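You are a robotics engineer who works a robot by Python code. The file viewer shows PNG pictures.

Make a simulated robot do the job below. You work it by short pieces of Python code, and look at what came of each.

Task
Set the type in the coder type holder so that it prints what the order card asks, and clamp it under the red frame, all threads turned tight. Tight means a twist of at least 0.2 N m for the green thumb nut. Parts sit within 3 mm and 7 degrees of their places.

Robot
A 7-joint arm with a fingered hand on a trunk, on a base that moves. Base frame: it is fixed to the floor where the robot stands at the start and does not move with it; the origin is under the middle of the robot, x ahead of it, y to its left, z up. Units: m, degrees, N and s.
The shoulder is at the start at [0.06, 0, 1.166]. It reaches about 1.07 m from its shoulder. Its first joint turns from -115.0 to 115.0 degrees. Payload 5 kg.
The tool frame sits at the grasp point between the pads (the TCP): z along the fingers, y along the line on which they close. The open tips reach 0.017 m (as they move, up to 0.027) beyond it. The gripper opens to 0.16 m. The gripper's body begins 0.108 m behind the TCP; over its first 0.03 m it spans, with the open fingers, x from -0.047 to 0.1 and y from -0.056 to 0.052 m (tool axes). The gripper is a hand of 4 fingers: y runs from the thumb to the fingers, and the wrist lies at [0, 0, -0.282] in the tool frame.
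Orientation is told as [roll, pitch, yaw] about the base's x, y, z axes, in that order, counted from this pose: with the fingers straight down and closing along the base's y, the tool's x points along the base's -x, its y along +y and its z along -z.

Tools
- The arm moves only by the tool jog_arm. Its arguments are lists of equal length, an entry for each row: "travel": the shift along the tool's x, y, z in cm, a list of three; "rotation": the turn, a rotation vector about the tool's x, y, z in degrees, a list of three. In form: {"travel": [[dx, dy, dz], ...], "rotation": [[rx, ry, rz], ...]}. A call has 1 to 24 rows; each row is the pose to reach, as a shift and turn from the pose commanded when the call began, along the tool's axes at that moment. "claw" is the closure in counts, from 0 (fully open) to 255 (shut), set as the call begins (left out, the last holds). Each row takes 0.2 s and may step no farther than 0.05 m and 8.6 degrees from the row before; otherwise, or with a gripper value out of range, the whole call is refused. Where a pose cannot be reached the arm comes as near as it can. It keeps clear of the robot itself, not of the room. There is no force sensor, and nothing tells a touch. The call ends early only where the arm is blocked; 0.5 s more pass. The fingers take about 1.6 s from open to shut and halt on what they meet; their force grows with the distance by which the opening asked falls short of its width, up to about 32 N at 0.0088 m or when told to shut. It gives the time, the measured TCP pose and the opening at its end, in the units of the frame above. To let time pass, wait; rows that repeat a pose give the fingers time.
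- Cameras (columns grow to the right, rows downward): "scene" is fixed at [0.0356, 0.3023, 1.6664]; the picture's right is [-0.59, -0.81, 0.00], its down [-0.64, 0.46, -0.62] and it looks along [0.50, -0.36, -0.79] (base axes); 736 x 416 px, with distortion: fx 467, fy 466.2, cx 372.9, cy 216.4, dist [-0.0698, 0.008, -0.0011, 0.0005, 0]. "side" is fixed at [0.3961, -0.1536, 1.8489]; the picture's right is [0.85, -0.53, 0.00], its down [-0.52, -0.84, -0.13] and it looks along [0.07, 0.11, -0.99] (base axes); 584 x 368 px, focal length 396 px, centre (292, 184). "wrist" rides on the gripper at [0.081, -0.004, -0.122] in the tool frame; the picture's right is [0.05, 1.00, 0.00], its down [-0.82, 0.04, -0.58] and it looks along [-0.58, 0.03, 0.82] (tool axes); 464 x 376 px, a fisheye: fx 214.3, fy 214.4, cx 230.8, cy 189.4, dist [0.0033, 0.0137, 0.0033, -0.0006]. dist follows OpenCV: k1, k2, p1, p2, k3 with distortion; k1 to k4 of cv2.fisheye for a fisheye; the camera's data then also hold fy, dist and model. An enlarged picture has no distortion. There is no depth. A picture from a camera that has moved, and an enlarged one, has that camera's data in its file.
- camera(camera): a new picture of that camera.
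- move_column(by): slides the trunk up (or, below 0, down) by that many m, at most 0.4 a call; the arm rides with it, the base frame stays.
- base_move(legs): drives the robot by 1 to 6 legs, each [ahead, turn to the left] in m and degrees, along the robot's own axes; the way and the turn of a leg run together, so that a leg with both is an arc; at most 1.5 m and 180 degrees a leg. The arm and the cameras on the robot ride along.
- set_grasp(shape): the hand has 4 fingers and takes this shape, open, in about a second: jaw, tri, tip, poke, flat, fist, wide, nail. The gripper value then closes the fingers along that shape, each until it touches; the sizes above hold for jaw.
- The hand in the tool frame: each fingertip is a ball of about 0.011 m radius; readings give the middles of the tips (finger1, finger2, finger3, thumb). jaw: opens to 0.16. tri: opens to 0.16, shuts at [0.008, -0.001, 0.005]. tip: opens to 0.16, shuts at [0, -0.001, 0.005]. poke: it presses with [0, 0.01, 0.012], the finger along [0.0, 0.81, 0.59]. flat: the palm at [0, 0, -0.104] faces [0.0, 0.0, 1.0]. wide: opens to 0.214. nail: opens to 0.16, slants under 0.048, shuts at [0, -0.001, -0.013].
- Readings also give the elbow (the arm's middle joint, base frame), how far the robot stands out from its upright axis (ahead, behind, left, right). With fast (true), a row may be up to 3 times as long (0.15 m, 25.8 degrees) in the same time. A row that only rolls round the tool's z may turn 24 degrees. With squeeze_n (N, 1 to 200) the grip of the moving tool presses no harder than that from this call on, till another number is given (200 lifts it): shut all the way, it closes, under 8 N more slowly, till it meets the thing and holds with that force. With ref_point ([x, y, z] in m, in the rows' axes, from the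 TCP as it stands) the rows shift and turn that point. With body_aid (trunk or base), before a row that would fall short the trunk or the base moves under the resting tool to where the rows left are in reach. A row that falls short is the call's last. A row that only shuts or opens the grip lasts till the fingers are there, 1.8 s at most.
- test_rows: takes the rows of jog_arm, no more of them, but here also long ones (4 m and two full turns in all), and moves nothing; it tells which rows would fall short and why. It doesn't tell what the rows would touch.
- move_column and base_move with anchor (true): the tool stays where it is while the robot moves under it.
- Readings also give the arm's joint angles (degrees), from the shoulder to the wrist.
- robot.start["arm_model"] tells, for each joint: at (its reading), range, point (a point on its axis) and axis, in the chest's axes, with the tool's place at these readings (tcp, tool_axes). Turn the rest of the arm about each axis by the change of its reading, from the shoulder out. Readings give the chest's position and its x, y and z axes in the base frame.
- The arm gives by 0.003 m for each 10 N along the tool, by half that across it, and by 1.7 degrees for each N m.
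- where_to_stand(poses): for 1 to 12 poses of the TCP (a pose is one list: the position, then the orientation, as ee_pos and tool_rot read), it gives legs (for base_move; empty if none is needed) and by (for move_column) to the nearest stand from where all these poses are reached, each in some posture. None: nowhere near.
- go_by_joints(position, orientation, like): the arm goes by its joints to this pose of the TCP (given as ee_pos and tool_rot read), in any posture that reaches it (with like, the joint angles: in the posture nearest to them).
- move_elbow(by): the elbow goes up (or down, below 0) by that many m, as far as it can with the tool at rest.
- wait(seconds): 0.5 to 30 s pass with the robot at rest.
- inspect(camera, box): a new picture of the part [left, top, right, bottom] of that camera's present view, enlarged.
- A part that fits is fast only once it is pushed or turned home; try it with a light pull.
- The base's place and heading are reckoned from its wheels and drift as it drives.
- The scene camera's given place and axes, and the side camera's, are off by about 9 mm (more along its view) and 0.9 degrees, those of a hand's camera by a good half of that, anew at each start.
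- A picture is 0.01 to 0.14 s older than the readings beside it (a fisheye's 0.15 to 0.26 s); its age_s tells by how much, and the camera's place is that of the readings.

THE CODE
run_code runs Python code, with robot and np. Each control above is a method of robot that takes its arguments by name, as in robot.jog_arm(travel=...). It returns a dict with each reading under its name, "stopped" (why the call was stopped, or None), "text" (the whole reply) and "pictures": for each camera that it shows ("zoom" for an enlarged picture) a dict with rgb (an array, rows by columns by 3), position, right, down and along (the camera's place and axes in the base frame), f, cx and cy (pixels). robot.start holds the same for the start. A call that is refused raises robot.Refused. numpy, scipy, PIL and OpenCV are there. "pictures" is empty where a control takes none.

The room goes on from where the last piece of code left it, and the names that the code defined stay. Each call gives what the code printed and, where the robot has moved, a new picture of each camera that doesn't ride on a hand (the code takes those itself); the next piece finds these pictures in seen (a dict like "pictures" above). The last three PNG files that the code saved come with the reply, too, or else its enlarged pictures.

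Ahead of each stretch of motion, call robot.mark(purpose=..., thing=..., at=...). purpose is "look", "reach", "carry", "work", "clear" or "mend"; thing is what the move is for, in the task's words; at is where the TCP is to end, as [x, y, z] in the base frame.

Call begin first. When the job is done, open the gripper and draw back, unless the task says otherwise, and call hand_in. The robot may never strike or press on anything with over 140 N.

Request:
begin()

```text
The code runs in /workdir/runs/start0.
clock: 0.0
ee_pos: [0.283, -0.3268, 1.1354]
tool_rot: [0.1, 0.1, 0.0]
gripper_width: 0.1601
shape: jaw
fingertips: [[0.03, 0.0896, 0.0069], [0.0001, 0.0898, 0.0071], [-0.0301, 0.0899, 0.0065], [0.0, -0.0922, 0.0037]]
joint angles: [-3.7, -4.4, -57.1, 118.2, -25.3, 75.7, -162.8]
elbow: [0.0555, -0.0335, 1.5541]
trunk travel left (down, up): [-0.775, 0.215]
robot x, y, heading: [-0.0001, 0.0006, 0.1]
stands out: [0.345, 0.302, 0.345, 0.434]
chest position: [-0.0, 0.0005, 1.1651]
chest axes: [[1.0, 0.0, 0.0], [0.0, 1.0, 0.0], [0.0, 0.0, 1.0]]
at 0 s; pictures: scene, side
```

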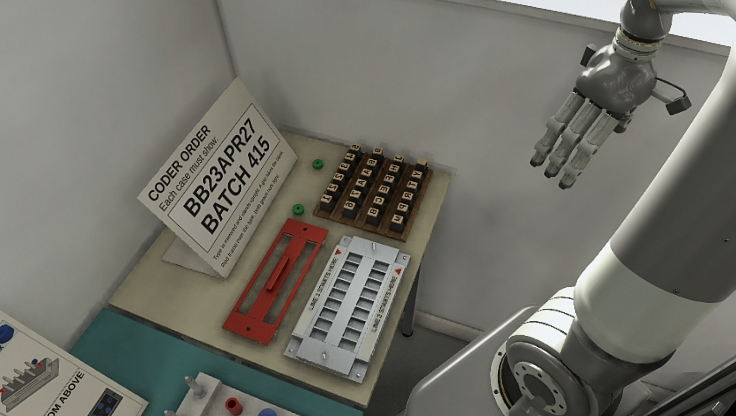

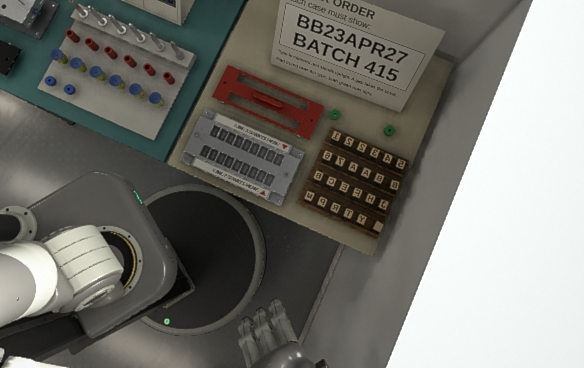

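```python
import cv2, json
from PIL import Image
print({k:(v if k not in('pictures','text') else None) for k,v in robot.start.items()})
for k,p in robot.start['pictures'].items(): print(k,{a:b for a,b in p.items() if a!='rgb'})
def save(p,n): Image.fromarray(p['rgb']).save(n)
Z={}
for n,cam,box in [('card','scene',[130,70,310,290]),('tray_sc','scene',[300,130,450,250]),('tray_sd','side',[290,115,420,245])]:
    r=robot.inspect(camera=cam,box=box); Z[n]=r['pictures']['zoom']; save(Z[n],n+'.png'); print(n,Z[n]['rgb'].shape,{a:b for a,b in Z[n].items() if a!='rgb'})
```

```text
{'stopped': None, 'text': None, 'clock': 0.0, 'ee_pos': [0.283, -0.3268, 1.1354], 'tool_rot': [0.1, 0.1, 0.0], 'gripper_width': 0.1601, 'shape': 'jaw', 'fingertips': [[0.03, 0.0896, 0.0069], [0.0001, 0.0898, 0.0071], [-0.0301, 0.0899, 0.0065], [0.0, -0.0922, 0.0037]], 'joint angles': [-3.7, -4.4, -57.1, 118.2, -25.3, 75.7, -162.8], 'elbow': [0.0555, -0.0335, 1.5541], 'trunk travel left (down, up)': [-0.775, 0.215], 'robot x, y, heading': [-0.0001, 0.0006, 0.1], 'stands out': [0.345, 0.302, 0.345, 0.434], 'chest position': [-0.0, 0.0005, 1.1651], 'chest axes': [[1.0, 0.0, 0.0], [0.0, 1.0, 0.0], [0.0, 0.0, 1.0]], 'pictures': None, 'arm_model': {'at': [-3.72, -4.36, -57.15, 118.24, -25.31, 75.7, -162.8], 'range': [[-112.0, 112.0], [-18.0, 155.0], [-147.0, 147.0], [2.0, 147.0], [-164.0, 164.0], [-164.0, 164.0], [-172.0, 172.0]], 'point': [[0.06, 0.0, -0.0999], [0.06, 0.0, 0.0001], [0.0512, -0.0005, 0.1158], [0.0541, -0.0336, 0.3875], [0.133, -0.1375, 0.3682], [0.2826, -0.3261, 0.2518], [0.2826, -0.3261, 0.1818]], 'axis': [[0.0, 0.0, -1.0], [-0.065, 0.9979, 0.0], [-0.0759, -0.0049, 0.9971], [0.8006, 0.5958, 0.0639], [0.5595, -0.7052, -0.4354], [0.8272, 0.2559, -0.5002], [0.0, 0.0, -1.0]], 'slides': [False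, False, False, False, False, False, False], 'tcp': [0.2826, -0.3261, -0.0299], 'tool_axes': [[-1.0, 0.0001, 0.0], [0.0001, 1.0, 0.0], [0.0, 0.0, -1.0]]}}
scene {'position': array([0.0356, 0.3023, 1.6664]), 'right': array([-0.5871, -0.8095,  0.    ]), 'down': array([-0.6365,  0.4616, -0.6179]), 'along': array([ 0.5002, -0.3628, -0.7862]), 'f': 467.0, 'cx': 372.9, 'cy': 216.4, 'fy': 466.2, 'dist': array([-0.0698,  0.008 , -0.0011,  0.0005,  0.    ]), 'model': 'radial', 'age_s': 0.042}
wrist {'position': array([ 0.2023, -0.3294,  1.2583]), 'right': array([-5.040e-02,  9.988e-01,  3.000e-04]), 'down': array([0.815 , 0.041 , 0.5779]), 'along': array([ 0.5772,  0.0294, -0.8161]), 'f': 214.3, 'cx': 230.8, 'cy': 189.4, 'fy': 214.4, 'dist': array([ 0.0033,  0.0137,  0.0033, -0.0006]), 'model': 'fisheye', 'age_s': 0.195}
side {'position': array([ 0.3961, -0.1536,  1.8489]), 'right': array([ 0.849 , -0.5285,  0.    ]), 'down': array([-0.524 , -0.8418, -0.1293]), 'along': array([ 0.0683,  0.1098, -0.9916]), 'f': 395.7, 'cx': 292.0, 'cy': 184.0, 'age_s': 0.064}
card (416, 736, 3) {'position': array([0.0356, 0.3023, 1.6664]), 'right': array([-0.5871, -0.8095,  0.    ]), 'down': array([-0.6365,  0.4616, -0.6179]), 'along': array([ 0.5002, -0.3628, -0.7862]), 'f': 860.4, 'cx': 655.7, 'cy': 276.8, 'age_s': 0.042}
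tray_sc (416, 736, 3) {'position': array([0.0356, 0.3023, 1.6664]), 'right': array([-0.5871, -0.8095,  0.    ]), 'down': array([-0.6365,  0.4616, -0.6179]), 'along': array([ 0.5002, -0.3628, -0.7862]), 'f': 1611.6, 'cx': 360.7, 'cy': 299.5, 'age_s': 0.042}
tray_sd (368, 584, 3) {'position': array([ 0.3961, -0.1536,  1.8489]), 'right': array([ 0.849 , -0.5285,  0.    ]), 'down': array([-0.524 , -0.8418, -0.1293]), 'along': array([ 0.0683,  0.1098, -0.9916]), 'f': 1120.3, 'cx': 113.7, 'cy': 195.3, 'age_s': 0.064}
at 0 s; pictures: card.png, tray_sc.png, tray_sd.png
```

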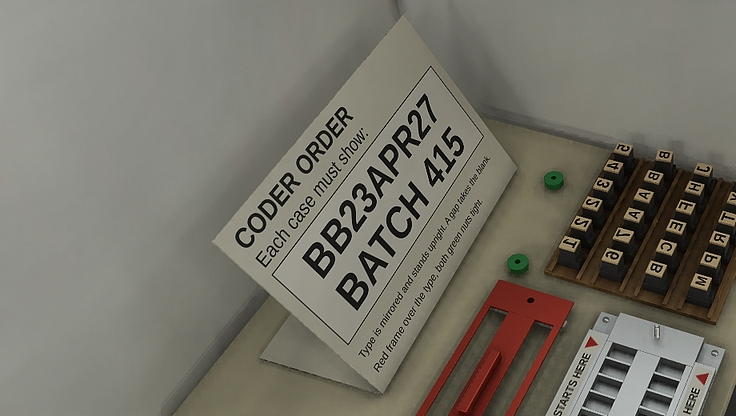

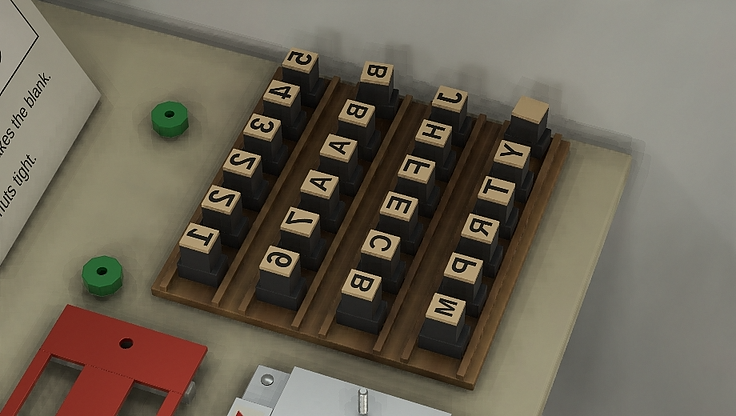

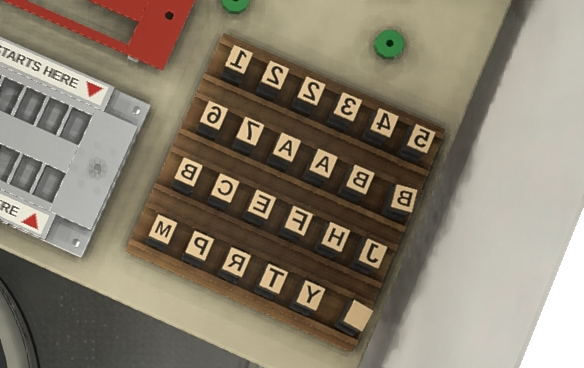

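```python
for n,cam,box in [('hold_sc','scene',[280,225,420,390]),('hold_sd','side',[175,100,310,215]),('fr_sc','scene',[215,195,340,350])]:
    r=robot.inspect(camera=cam,box=box); Z[n]=r['pictures']['zoom']; save(Z[n],n+'.png'); print(n,Z[n]['rgb'].shape,{a:b for a,b in Z[n].items() if a in('f','cx','cy')})
```

```text
hold_sc (416, 736, 3) {'f': 1157.7, 'cx': 425.6, 'cy': -21.4}
hold_sd (368, 584, 3) {'f': 1266.4, 'cx': 450.4, 'cy': 268.8}
fr_sc (416, 736, 3) {'f': 1233.1, 'cx': 623.0, 'cy': 56.9}
at 0 s; pictures: hold_sc.png, hold_sd.png, fr_sc.png
```

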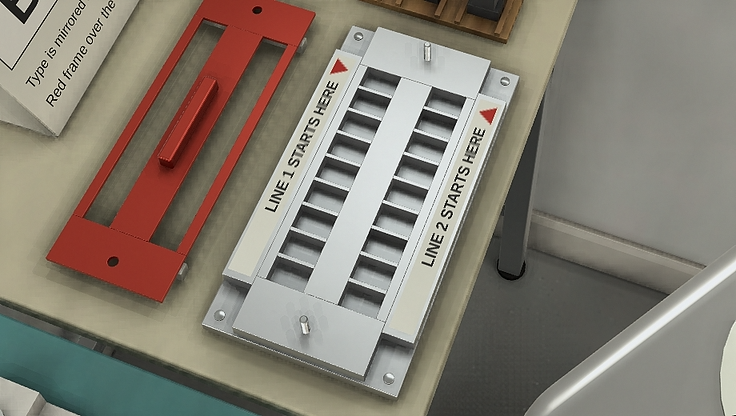

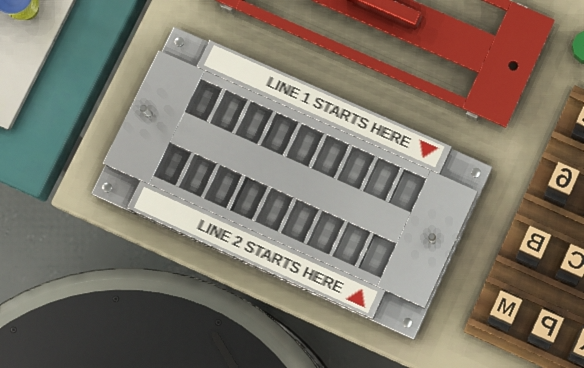

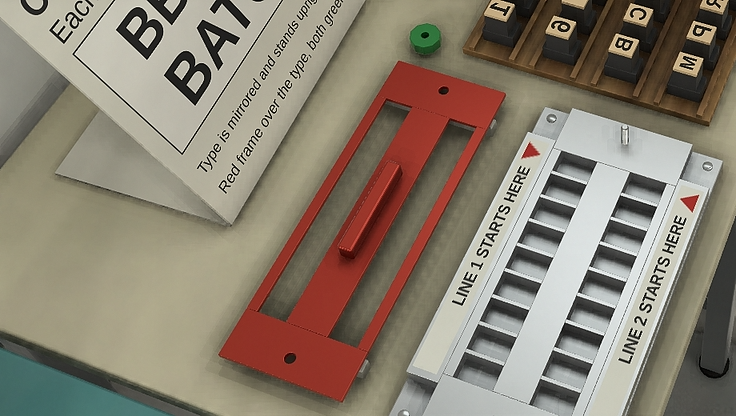

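```python
for n,cam,box in [('card2','scene',[205,145,305,280]),('card_sd','side',[265,0,450,115])]:
    r=robot.inspect(camera=cam,box=box); Z[n]=r['pictures']['zoom']; save(Z[n],n+'.png'); print(n,Z[n]['rgb'].shape,{a:b for a,b in Z[n].items() if a in('f','cx','cy')})
r=robot.camera(camera='wrist'); save(r['pictures']['wrist'],'w0.png'); print(r['text'])
```

```text
card2 (416, 736, 3) {'f': 1420.7, 'cx': 729.5, 'cy': 219.6}
card_sd (368, 584, 3) {'f': 1249.3, 'cx': 85.2, 'cy': 580.8}
taken
at 0 s; pictures: card2.png, card_sd.png, w0.png
```

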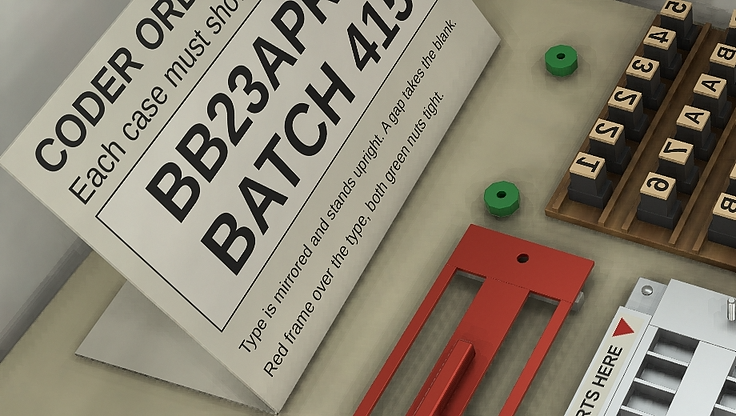

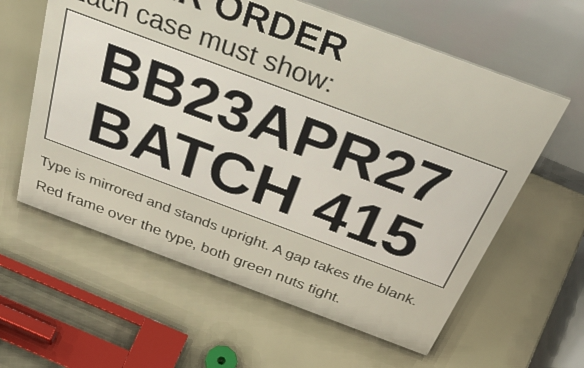

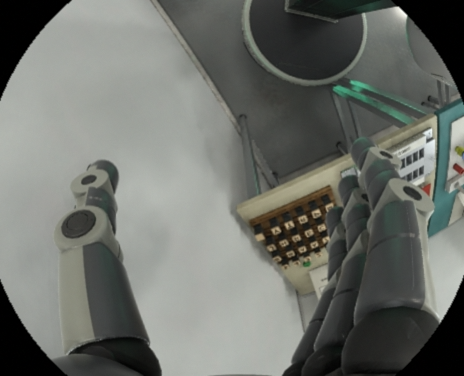

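```python
import numpy as np
from scipy.spatial.transform import Rotation as Rot
from scipy.optimize import least_squares
np.set_printoptions(precision=4,suppress=True,linewidth=160)
def ray(p,uv):
    uv=np.atleast_2d(np.array(uv,float))
    K=np.array([[p['f'],0,p['cx']],[0,p.get('fy',p['f']),p['cy']],[0,0,1]])
    if p.get('model')=='fisheye': n=cv2.fisheye.undistortPoints(uv[None],K,np.array(p['dist']))[0]
    elif p.get('model')=='radial': n=cv2.undistortPoints(uv[:,None],K,np.array(p['dist']))[:,0]
    else: n=(uv-[p['cx'],p['cy']])/p['f']
    d=n[:,:1]*p['right']+n[:,1:]*p['down']+p['along']
    return d/np.linalg.norm(d,axis=1,keepdims=True)
def proj(p,X):
    X=np.atleast_2d(np.array(X,float))-p['position']
    c=np.stack([X@p['right'],X@p['down'],X@p['along']],1)
    K=np.array([[p['f'],0,p['cx']],[0,p.get('fy',p['f']),p['cy']],[0,0,1]])
    if p.get('model')=='fisheye': return cv2.fisheye.projectPoints(c[None],np.zeros(3),np.zeros(3),K,np.array(p['dist']))[0][0]
    if p.get('model')=='radial': return cv2.projectPoints(c,np.zeros(3),np.zeros(3),K,np.array(p['dist']))[0][:,0]
    return c[:,:2]/c[:,2:]*p['f']+[p['cx'],p['cy']]
def onz(p,uv,z):
    d=ray(p,uv); return p['position']+d*((z-p['position'][2])/d[:,2:])
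def tri(obs):
    A=np.zeros((3,3));b=np.zeros(3);L=[]
    for p,uv in obs:
        d=ray(p,uv)[0];M=np.eye(3)-np.outer(d,d);A+=M;b+=M@p['position'];L.append((M,p['position']))
    X=np.linalg.solve(A,b); return X,[round(1000*float(np.linalg.norm(M@(X-o))),1) for M,o in L]
for n,a,b in [('1',(200,239),(238,58)),('5',(300,59),(420,137)),('M',(445,308),(163,229)),('blank',(529,110),(358,316)),('nut2',(169,113),(389,43))]:
    print(n,*tri([(Z['tray_sc'],a),(Z['tray_sd'],b)]))
for n,a,b in [('screw',(359,36),(477,174)),('screw',(505,80),(408,322)),('screw',(220,315),(178,42)),('screw',(389,378),(107,187)),('studR',(428,45),(432,238)),('studL',(303,318),(147,112)),('frhole',(257,10),(513,66)),('tri1',(338,67),(429,148)),('tri2',(488,114),(357,298))]:
    print(n,*tri([(Z['hold_sc'],a),(Z['hold_sd'],b)]))
def zoom(n,cam,box,up=1):
    r=robot.inspect(camera=cam,box=[int(round(x)) for x in box]); Z[n]=r['pictures']['zoom']
    im=Image.fromarray(Z[n]['rgb'])
    if up!=1: im=im.resize((im.width*up,im.height*up),Image.BICUBIC)
    im.save(n+'.png'); return Z[n]
zoom('h1','scene',[310,230,432,299],2);zoom('h2','scene',[275,315,397,384],2);zoom('t1','scene',[305,170,427,239],2);
```

```text
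1 [ 0.6194 -0.001   0.8981] [3.2, 3.2]
5 [ 0.7145 -0.1426  0.8998] [3.3, 3.3]
M [ 0.4854 -0.0922  0.8984] [4.5, 4.5]
blank [ 0.5862 -0.2417  0.8964] [4.6, 4.6]
nut2 [ 0.7489 -0.0561  0.8704] [3.8, 3.8]
screw [0.5251 0.0117 0.8645] [4.5, 4.5]
screw [ 0.4169 -0.06    0.8665] [4.3, 4.3]
screw [0.3786 0.229  0.868 ] [4.7, 4.7]
screw [0.2715 0.1569 0.8663] [4.6, 4.6]
studR [ 0.4657 -0.0175  0.8956] [4.5, 4.5]
studL [0.3315 0.1849 0.8921] [6.1, 6.1]
frhole [0.5948 0.0696 0.8711] [4.3, 4.3]
tri1 [0.5025 0.0472 0.876 ] [4.3, 4.3]
tri2 [ 0.3935 -0.0242  0.8785] [4.8, 4.8]
at 0 s; pictures: h1.png, h2.png, t1.png
```

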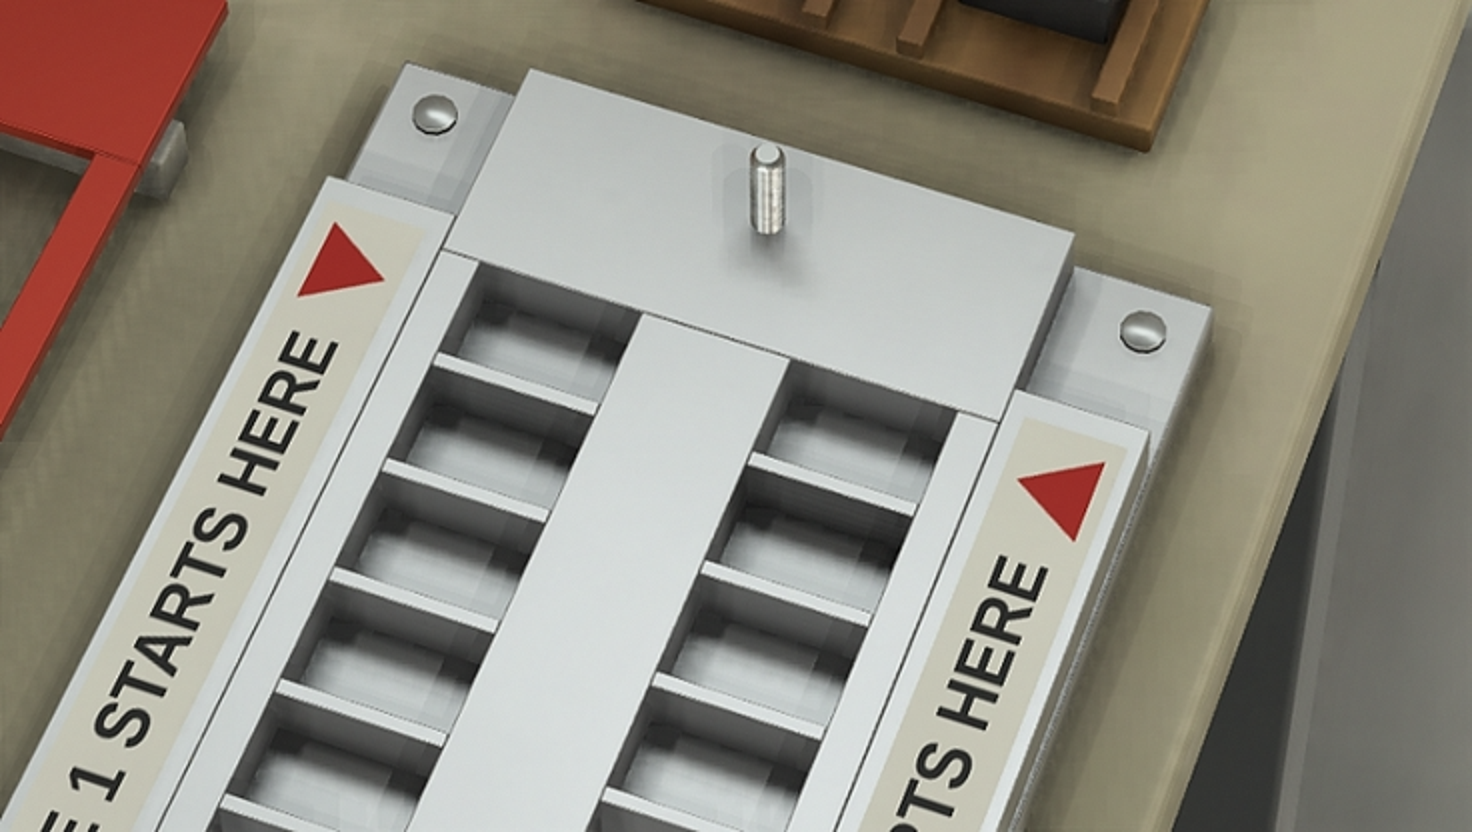

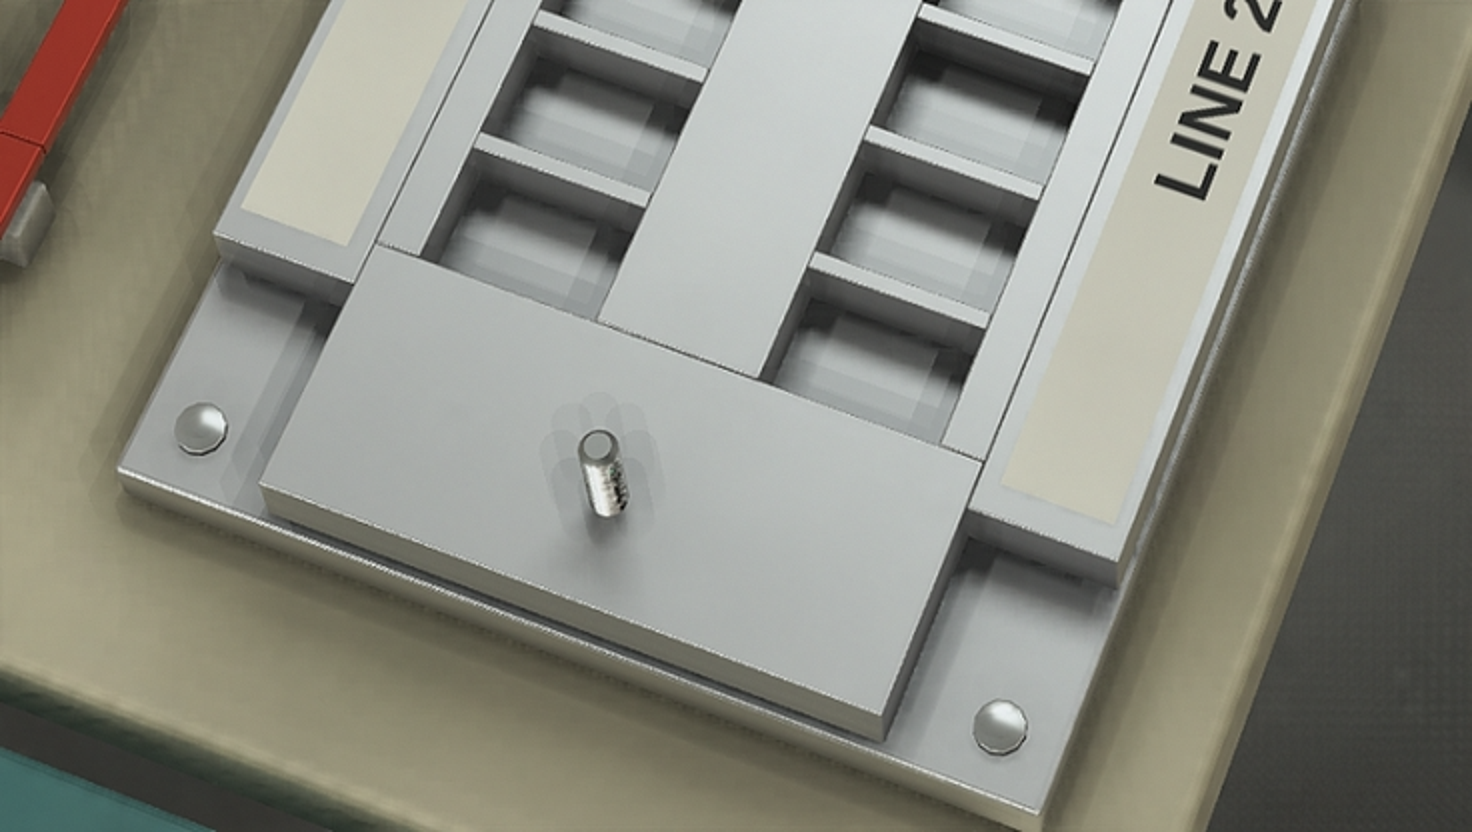

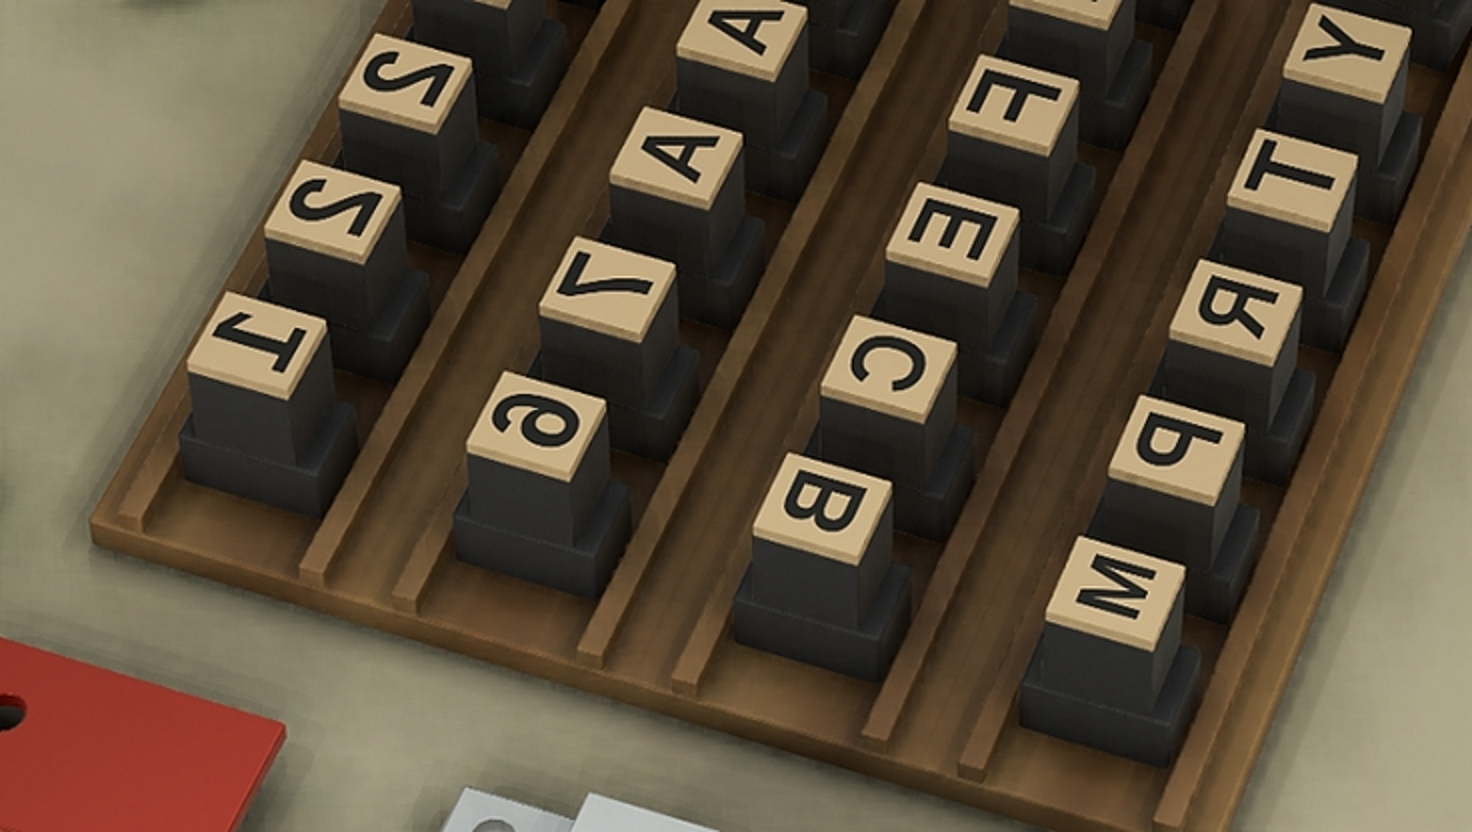

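```python
zoom('s1','side',[230,135,327,196],2);zoom('s2','side',[172,105,269,166],2);zoom('s3','side',[300,120,420,196],2);
```

```text
at 0 s; pictures: s1.png, s2.png, s3.png
```

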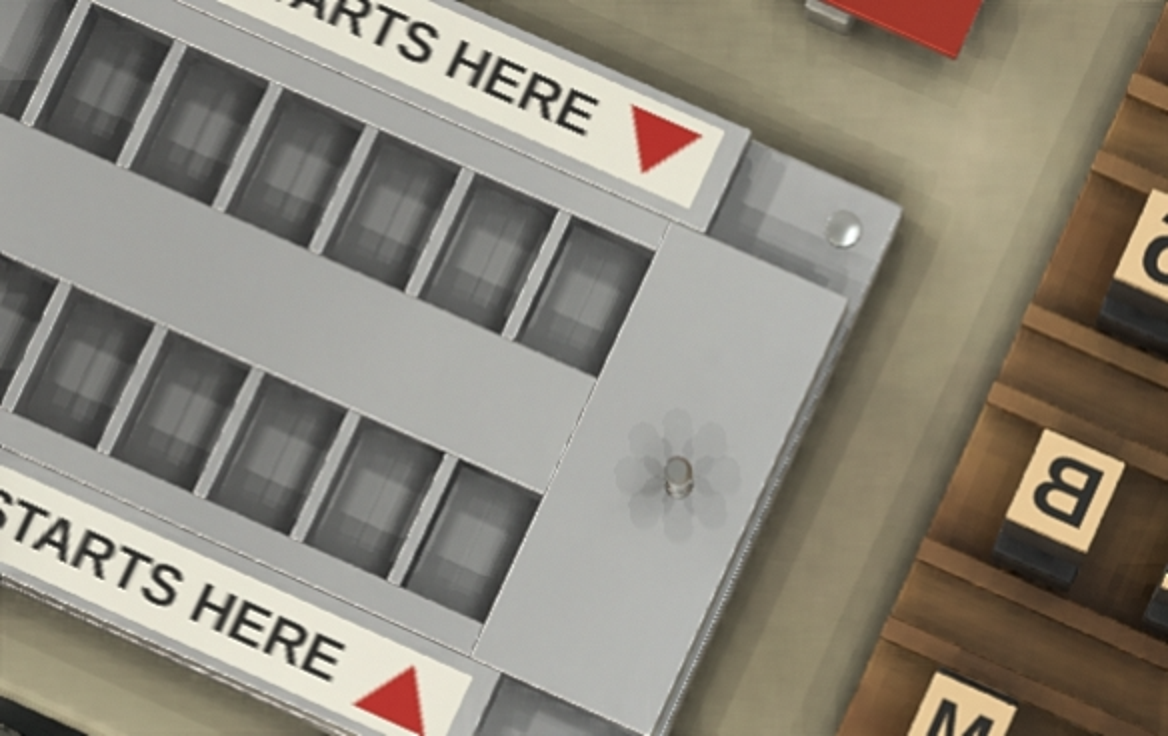

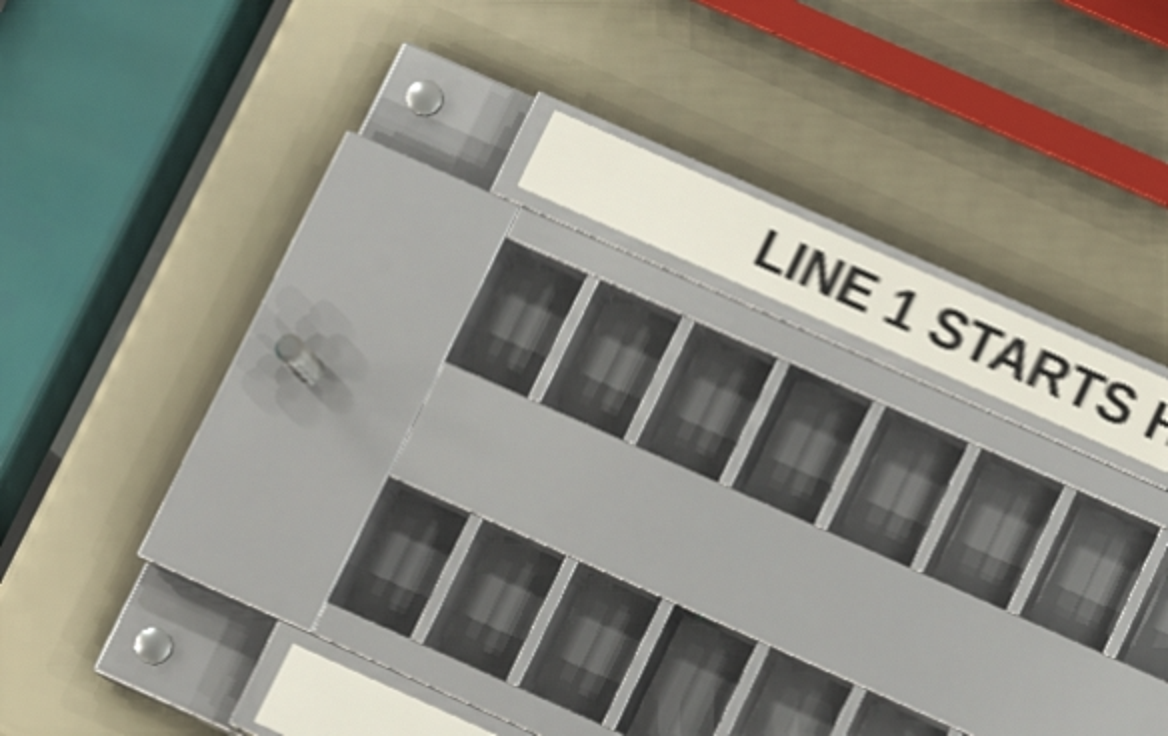

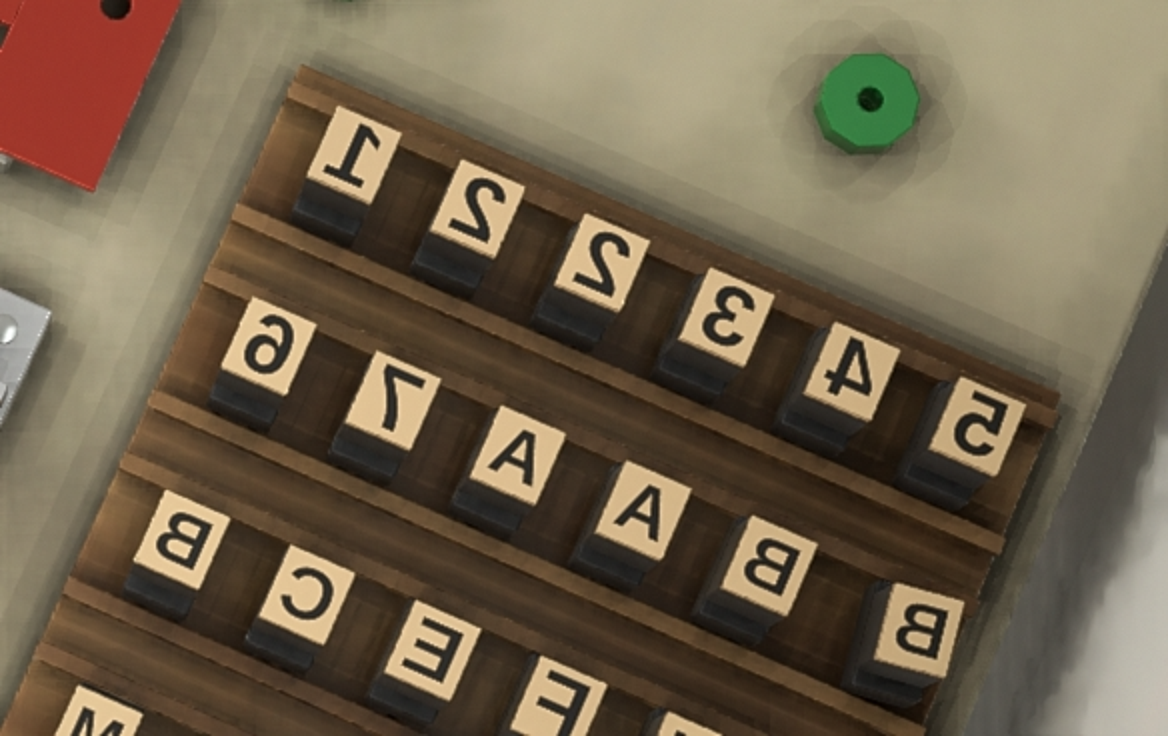

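```python
zoom('s4','side',[290,170,410,246],2);zoom('t2','scene',[325,135,447,204],2);zoom('n1','scene',[255,153,377,222],2);
```

```text
at 0 s; pictures: s4.png, t2.png, n1.png
```

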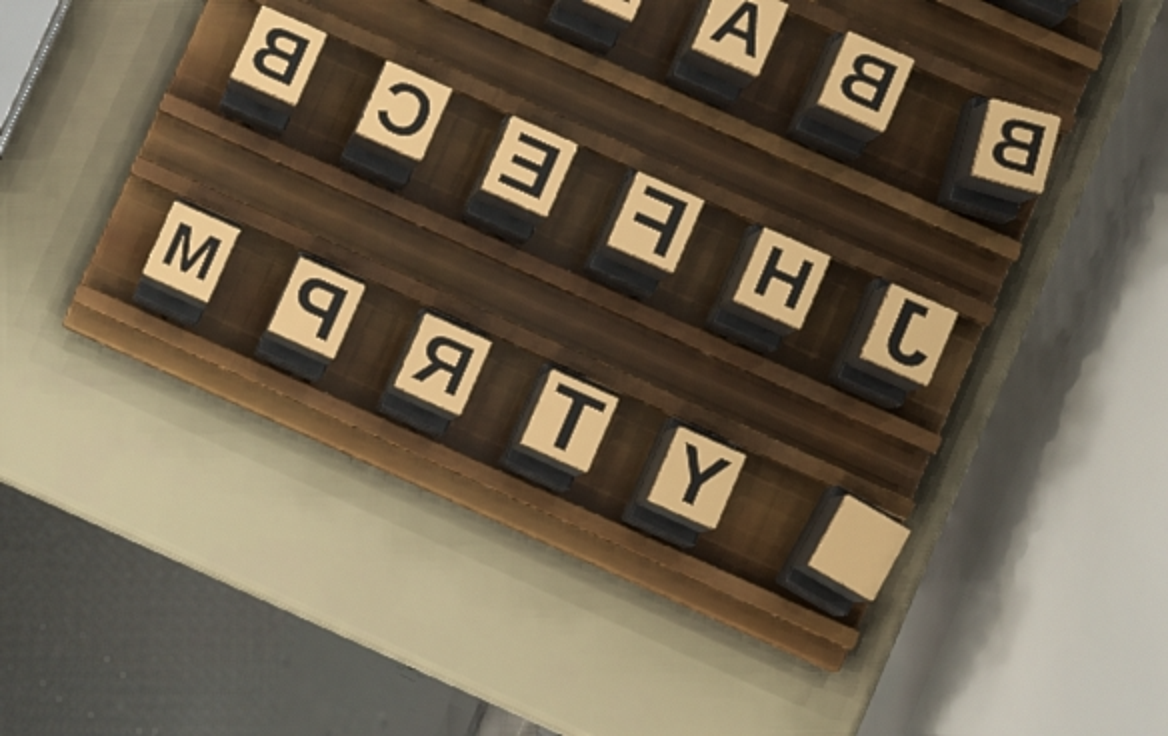

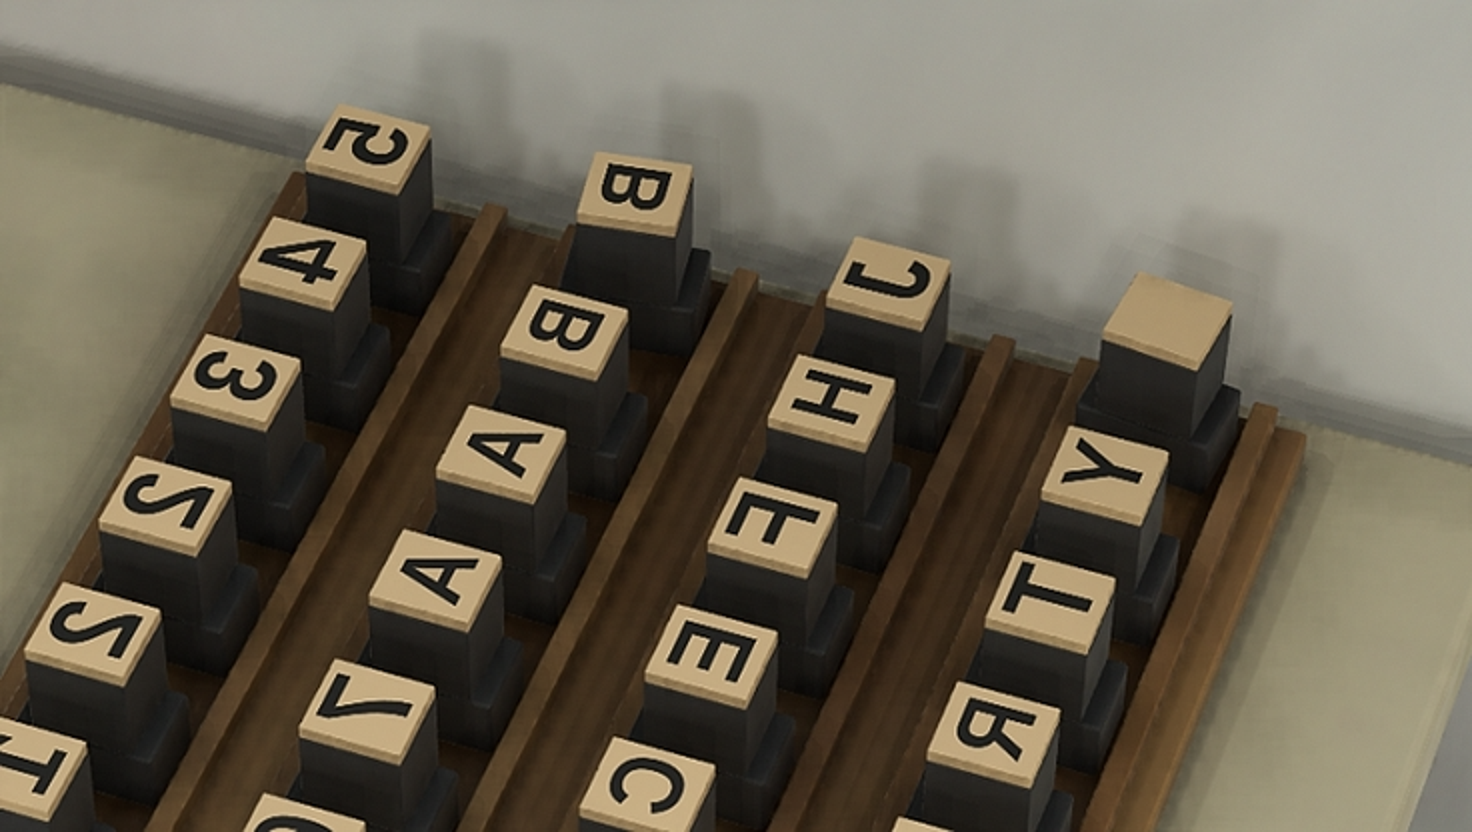

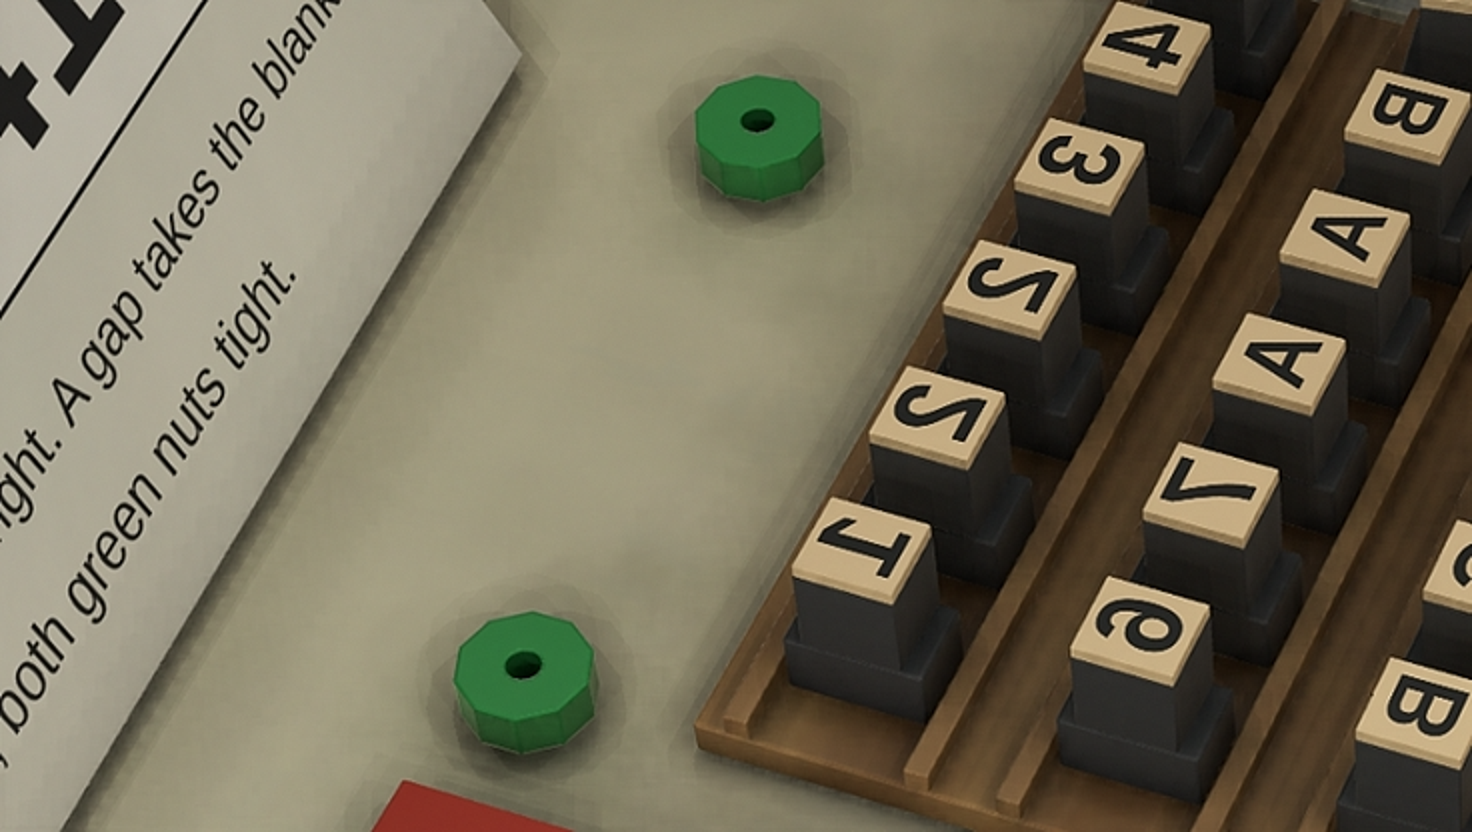

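```python
zoom('hand_sc','scene',[500,0,736,200],2);zoom('hand_sd','side',[220,290,340,368],2);zoom('f_sd','side',[205,58,335,142],2);
```

```text
at 0 s; pictures: hand_sc.png, hand_sd.png, f_sd.png
```

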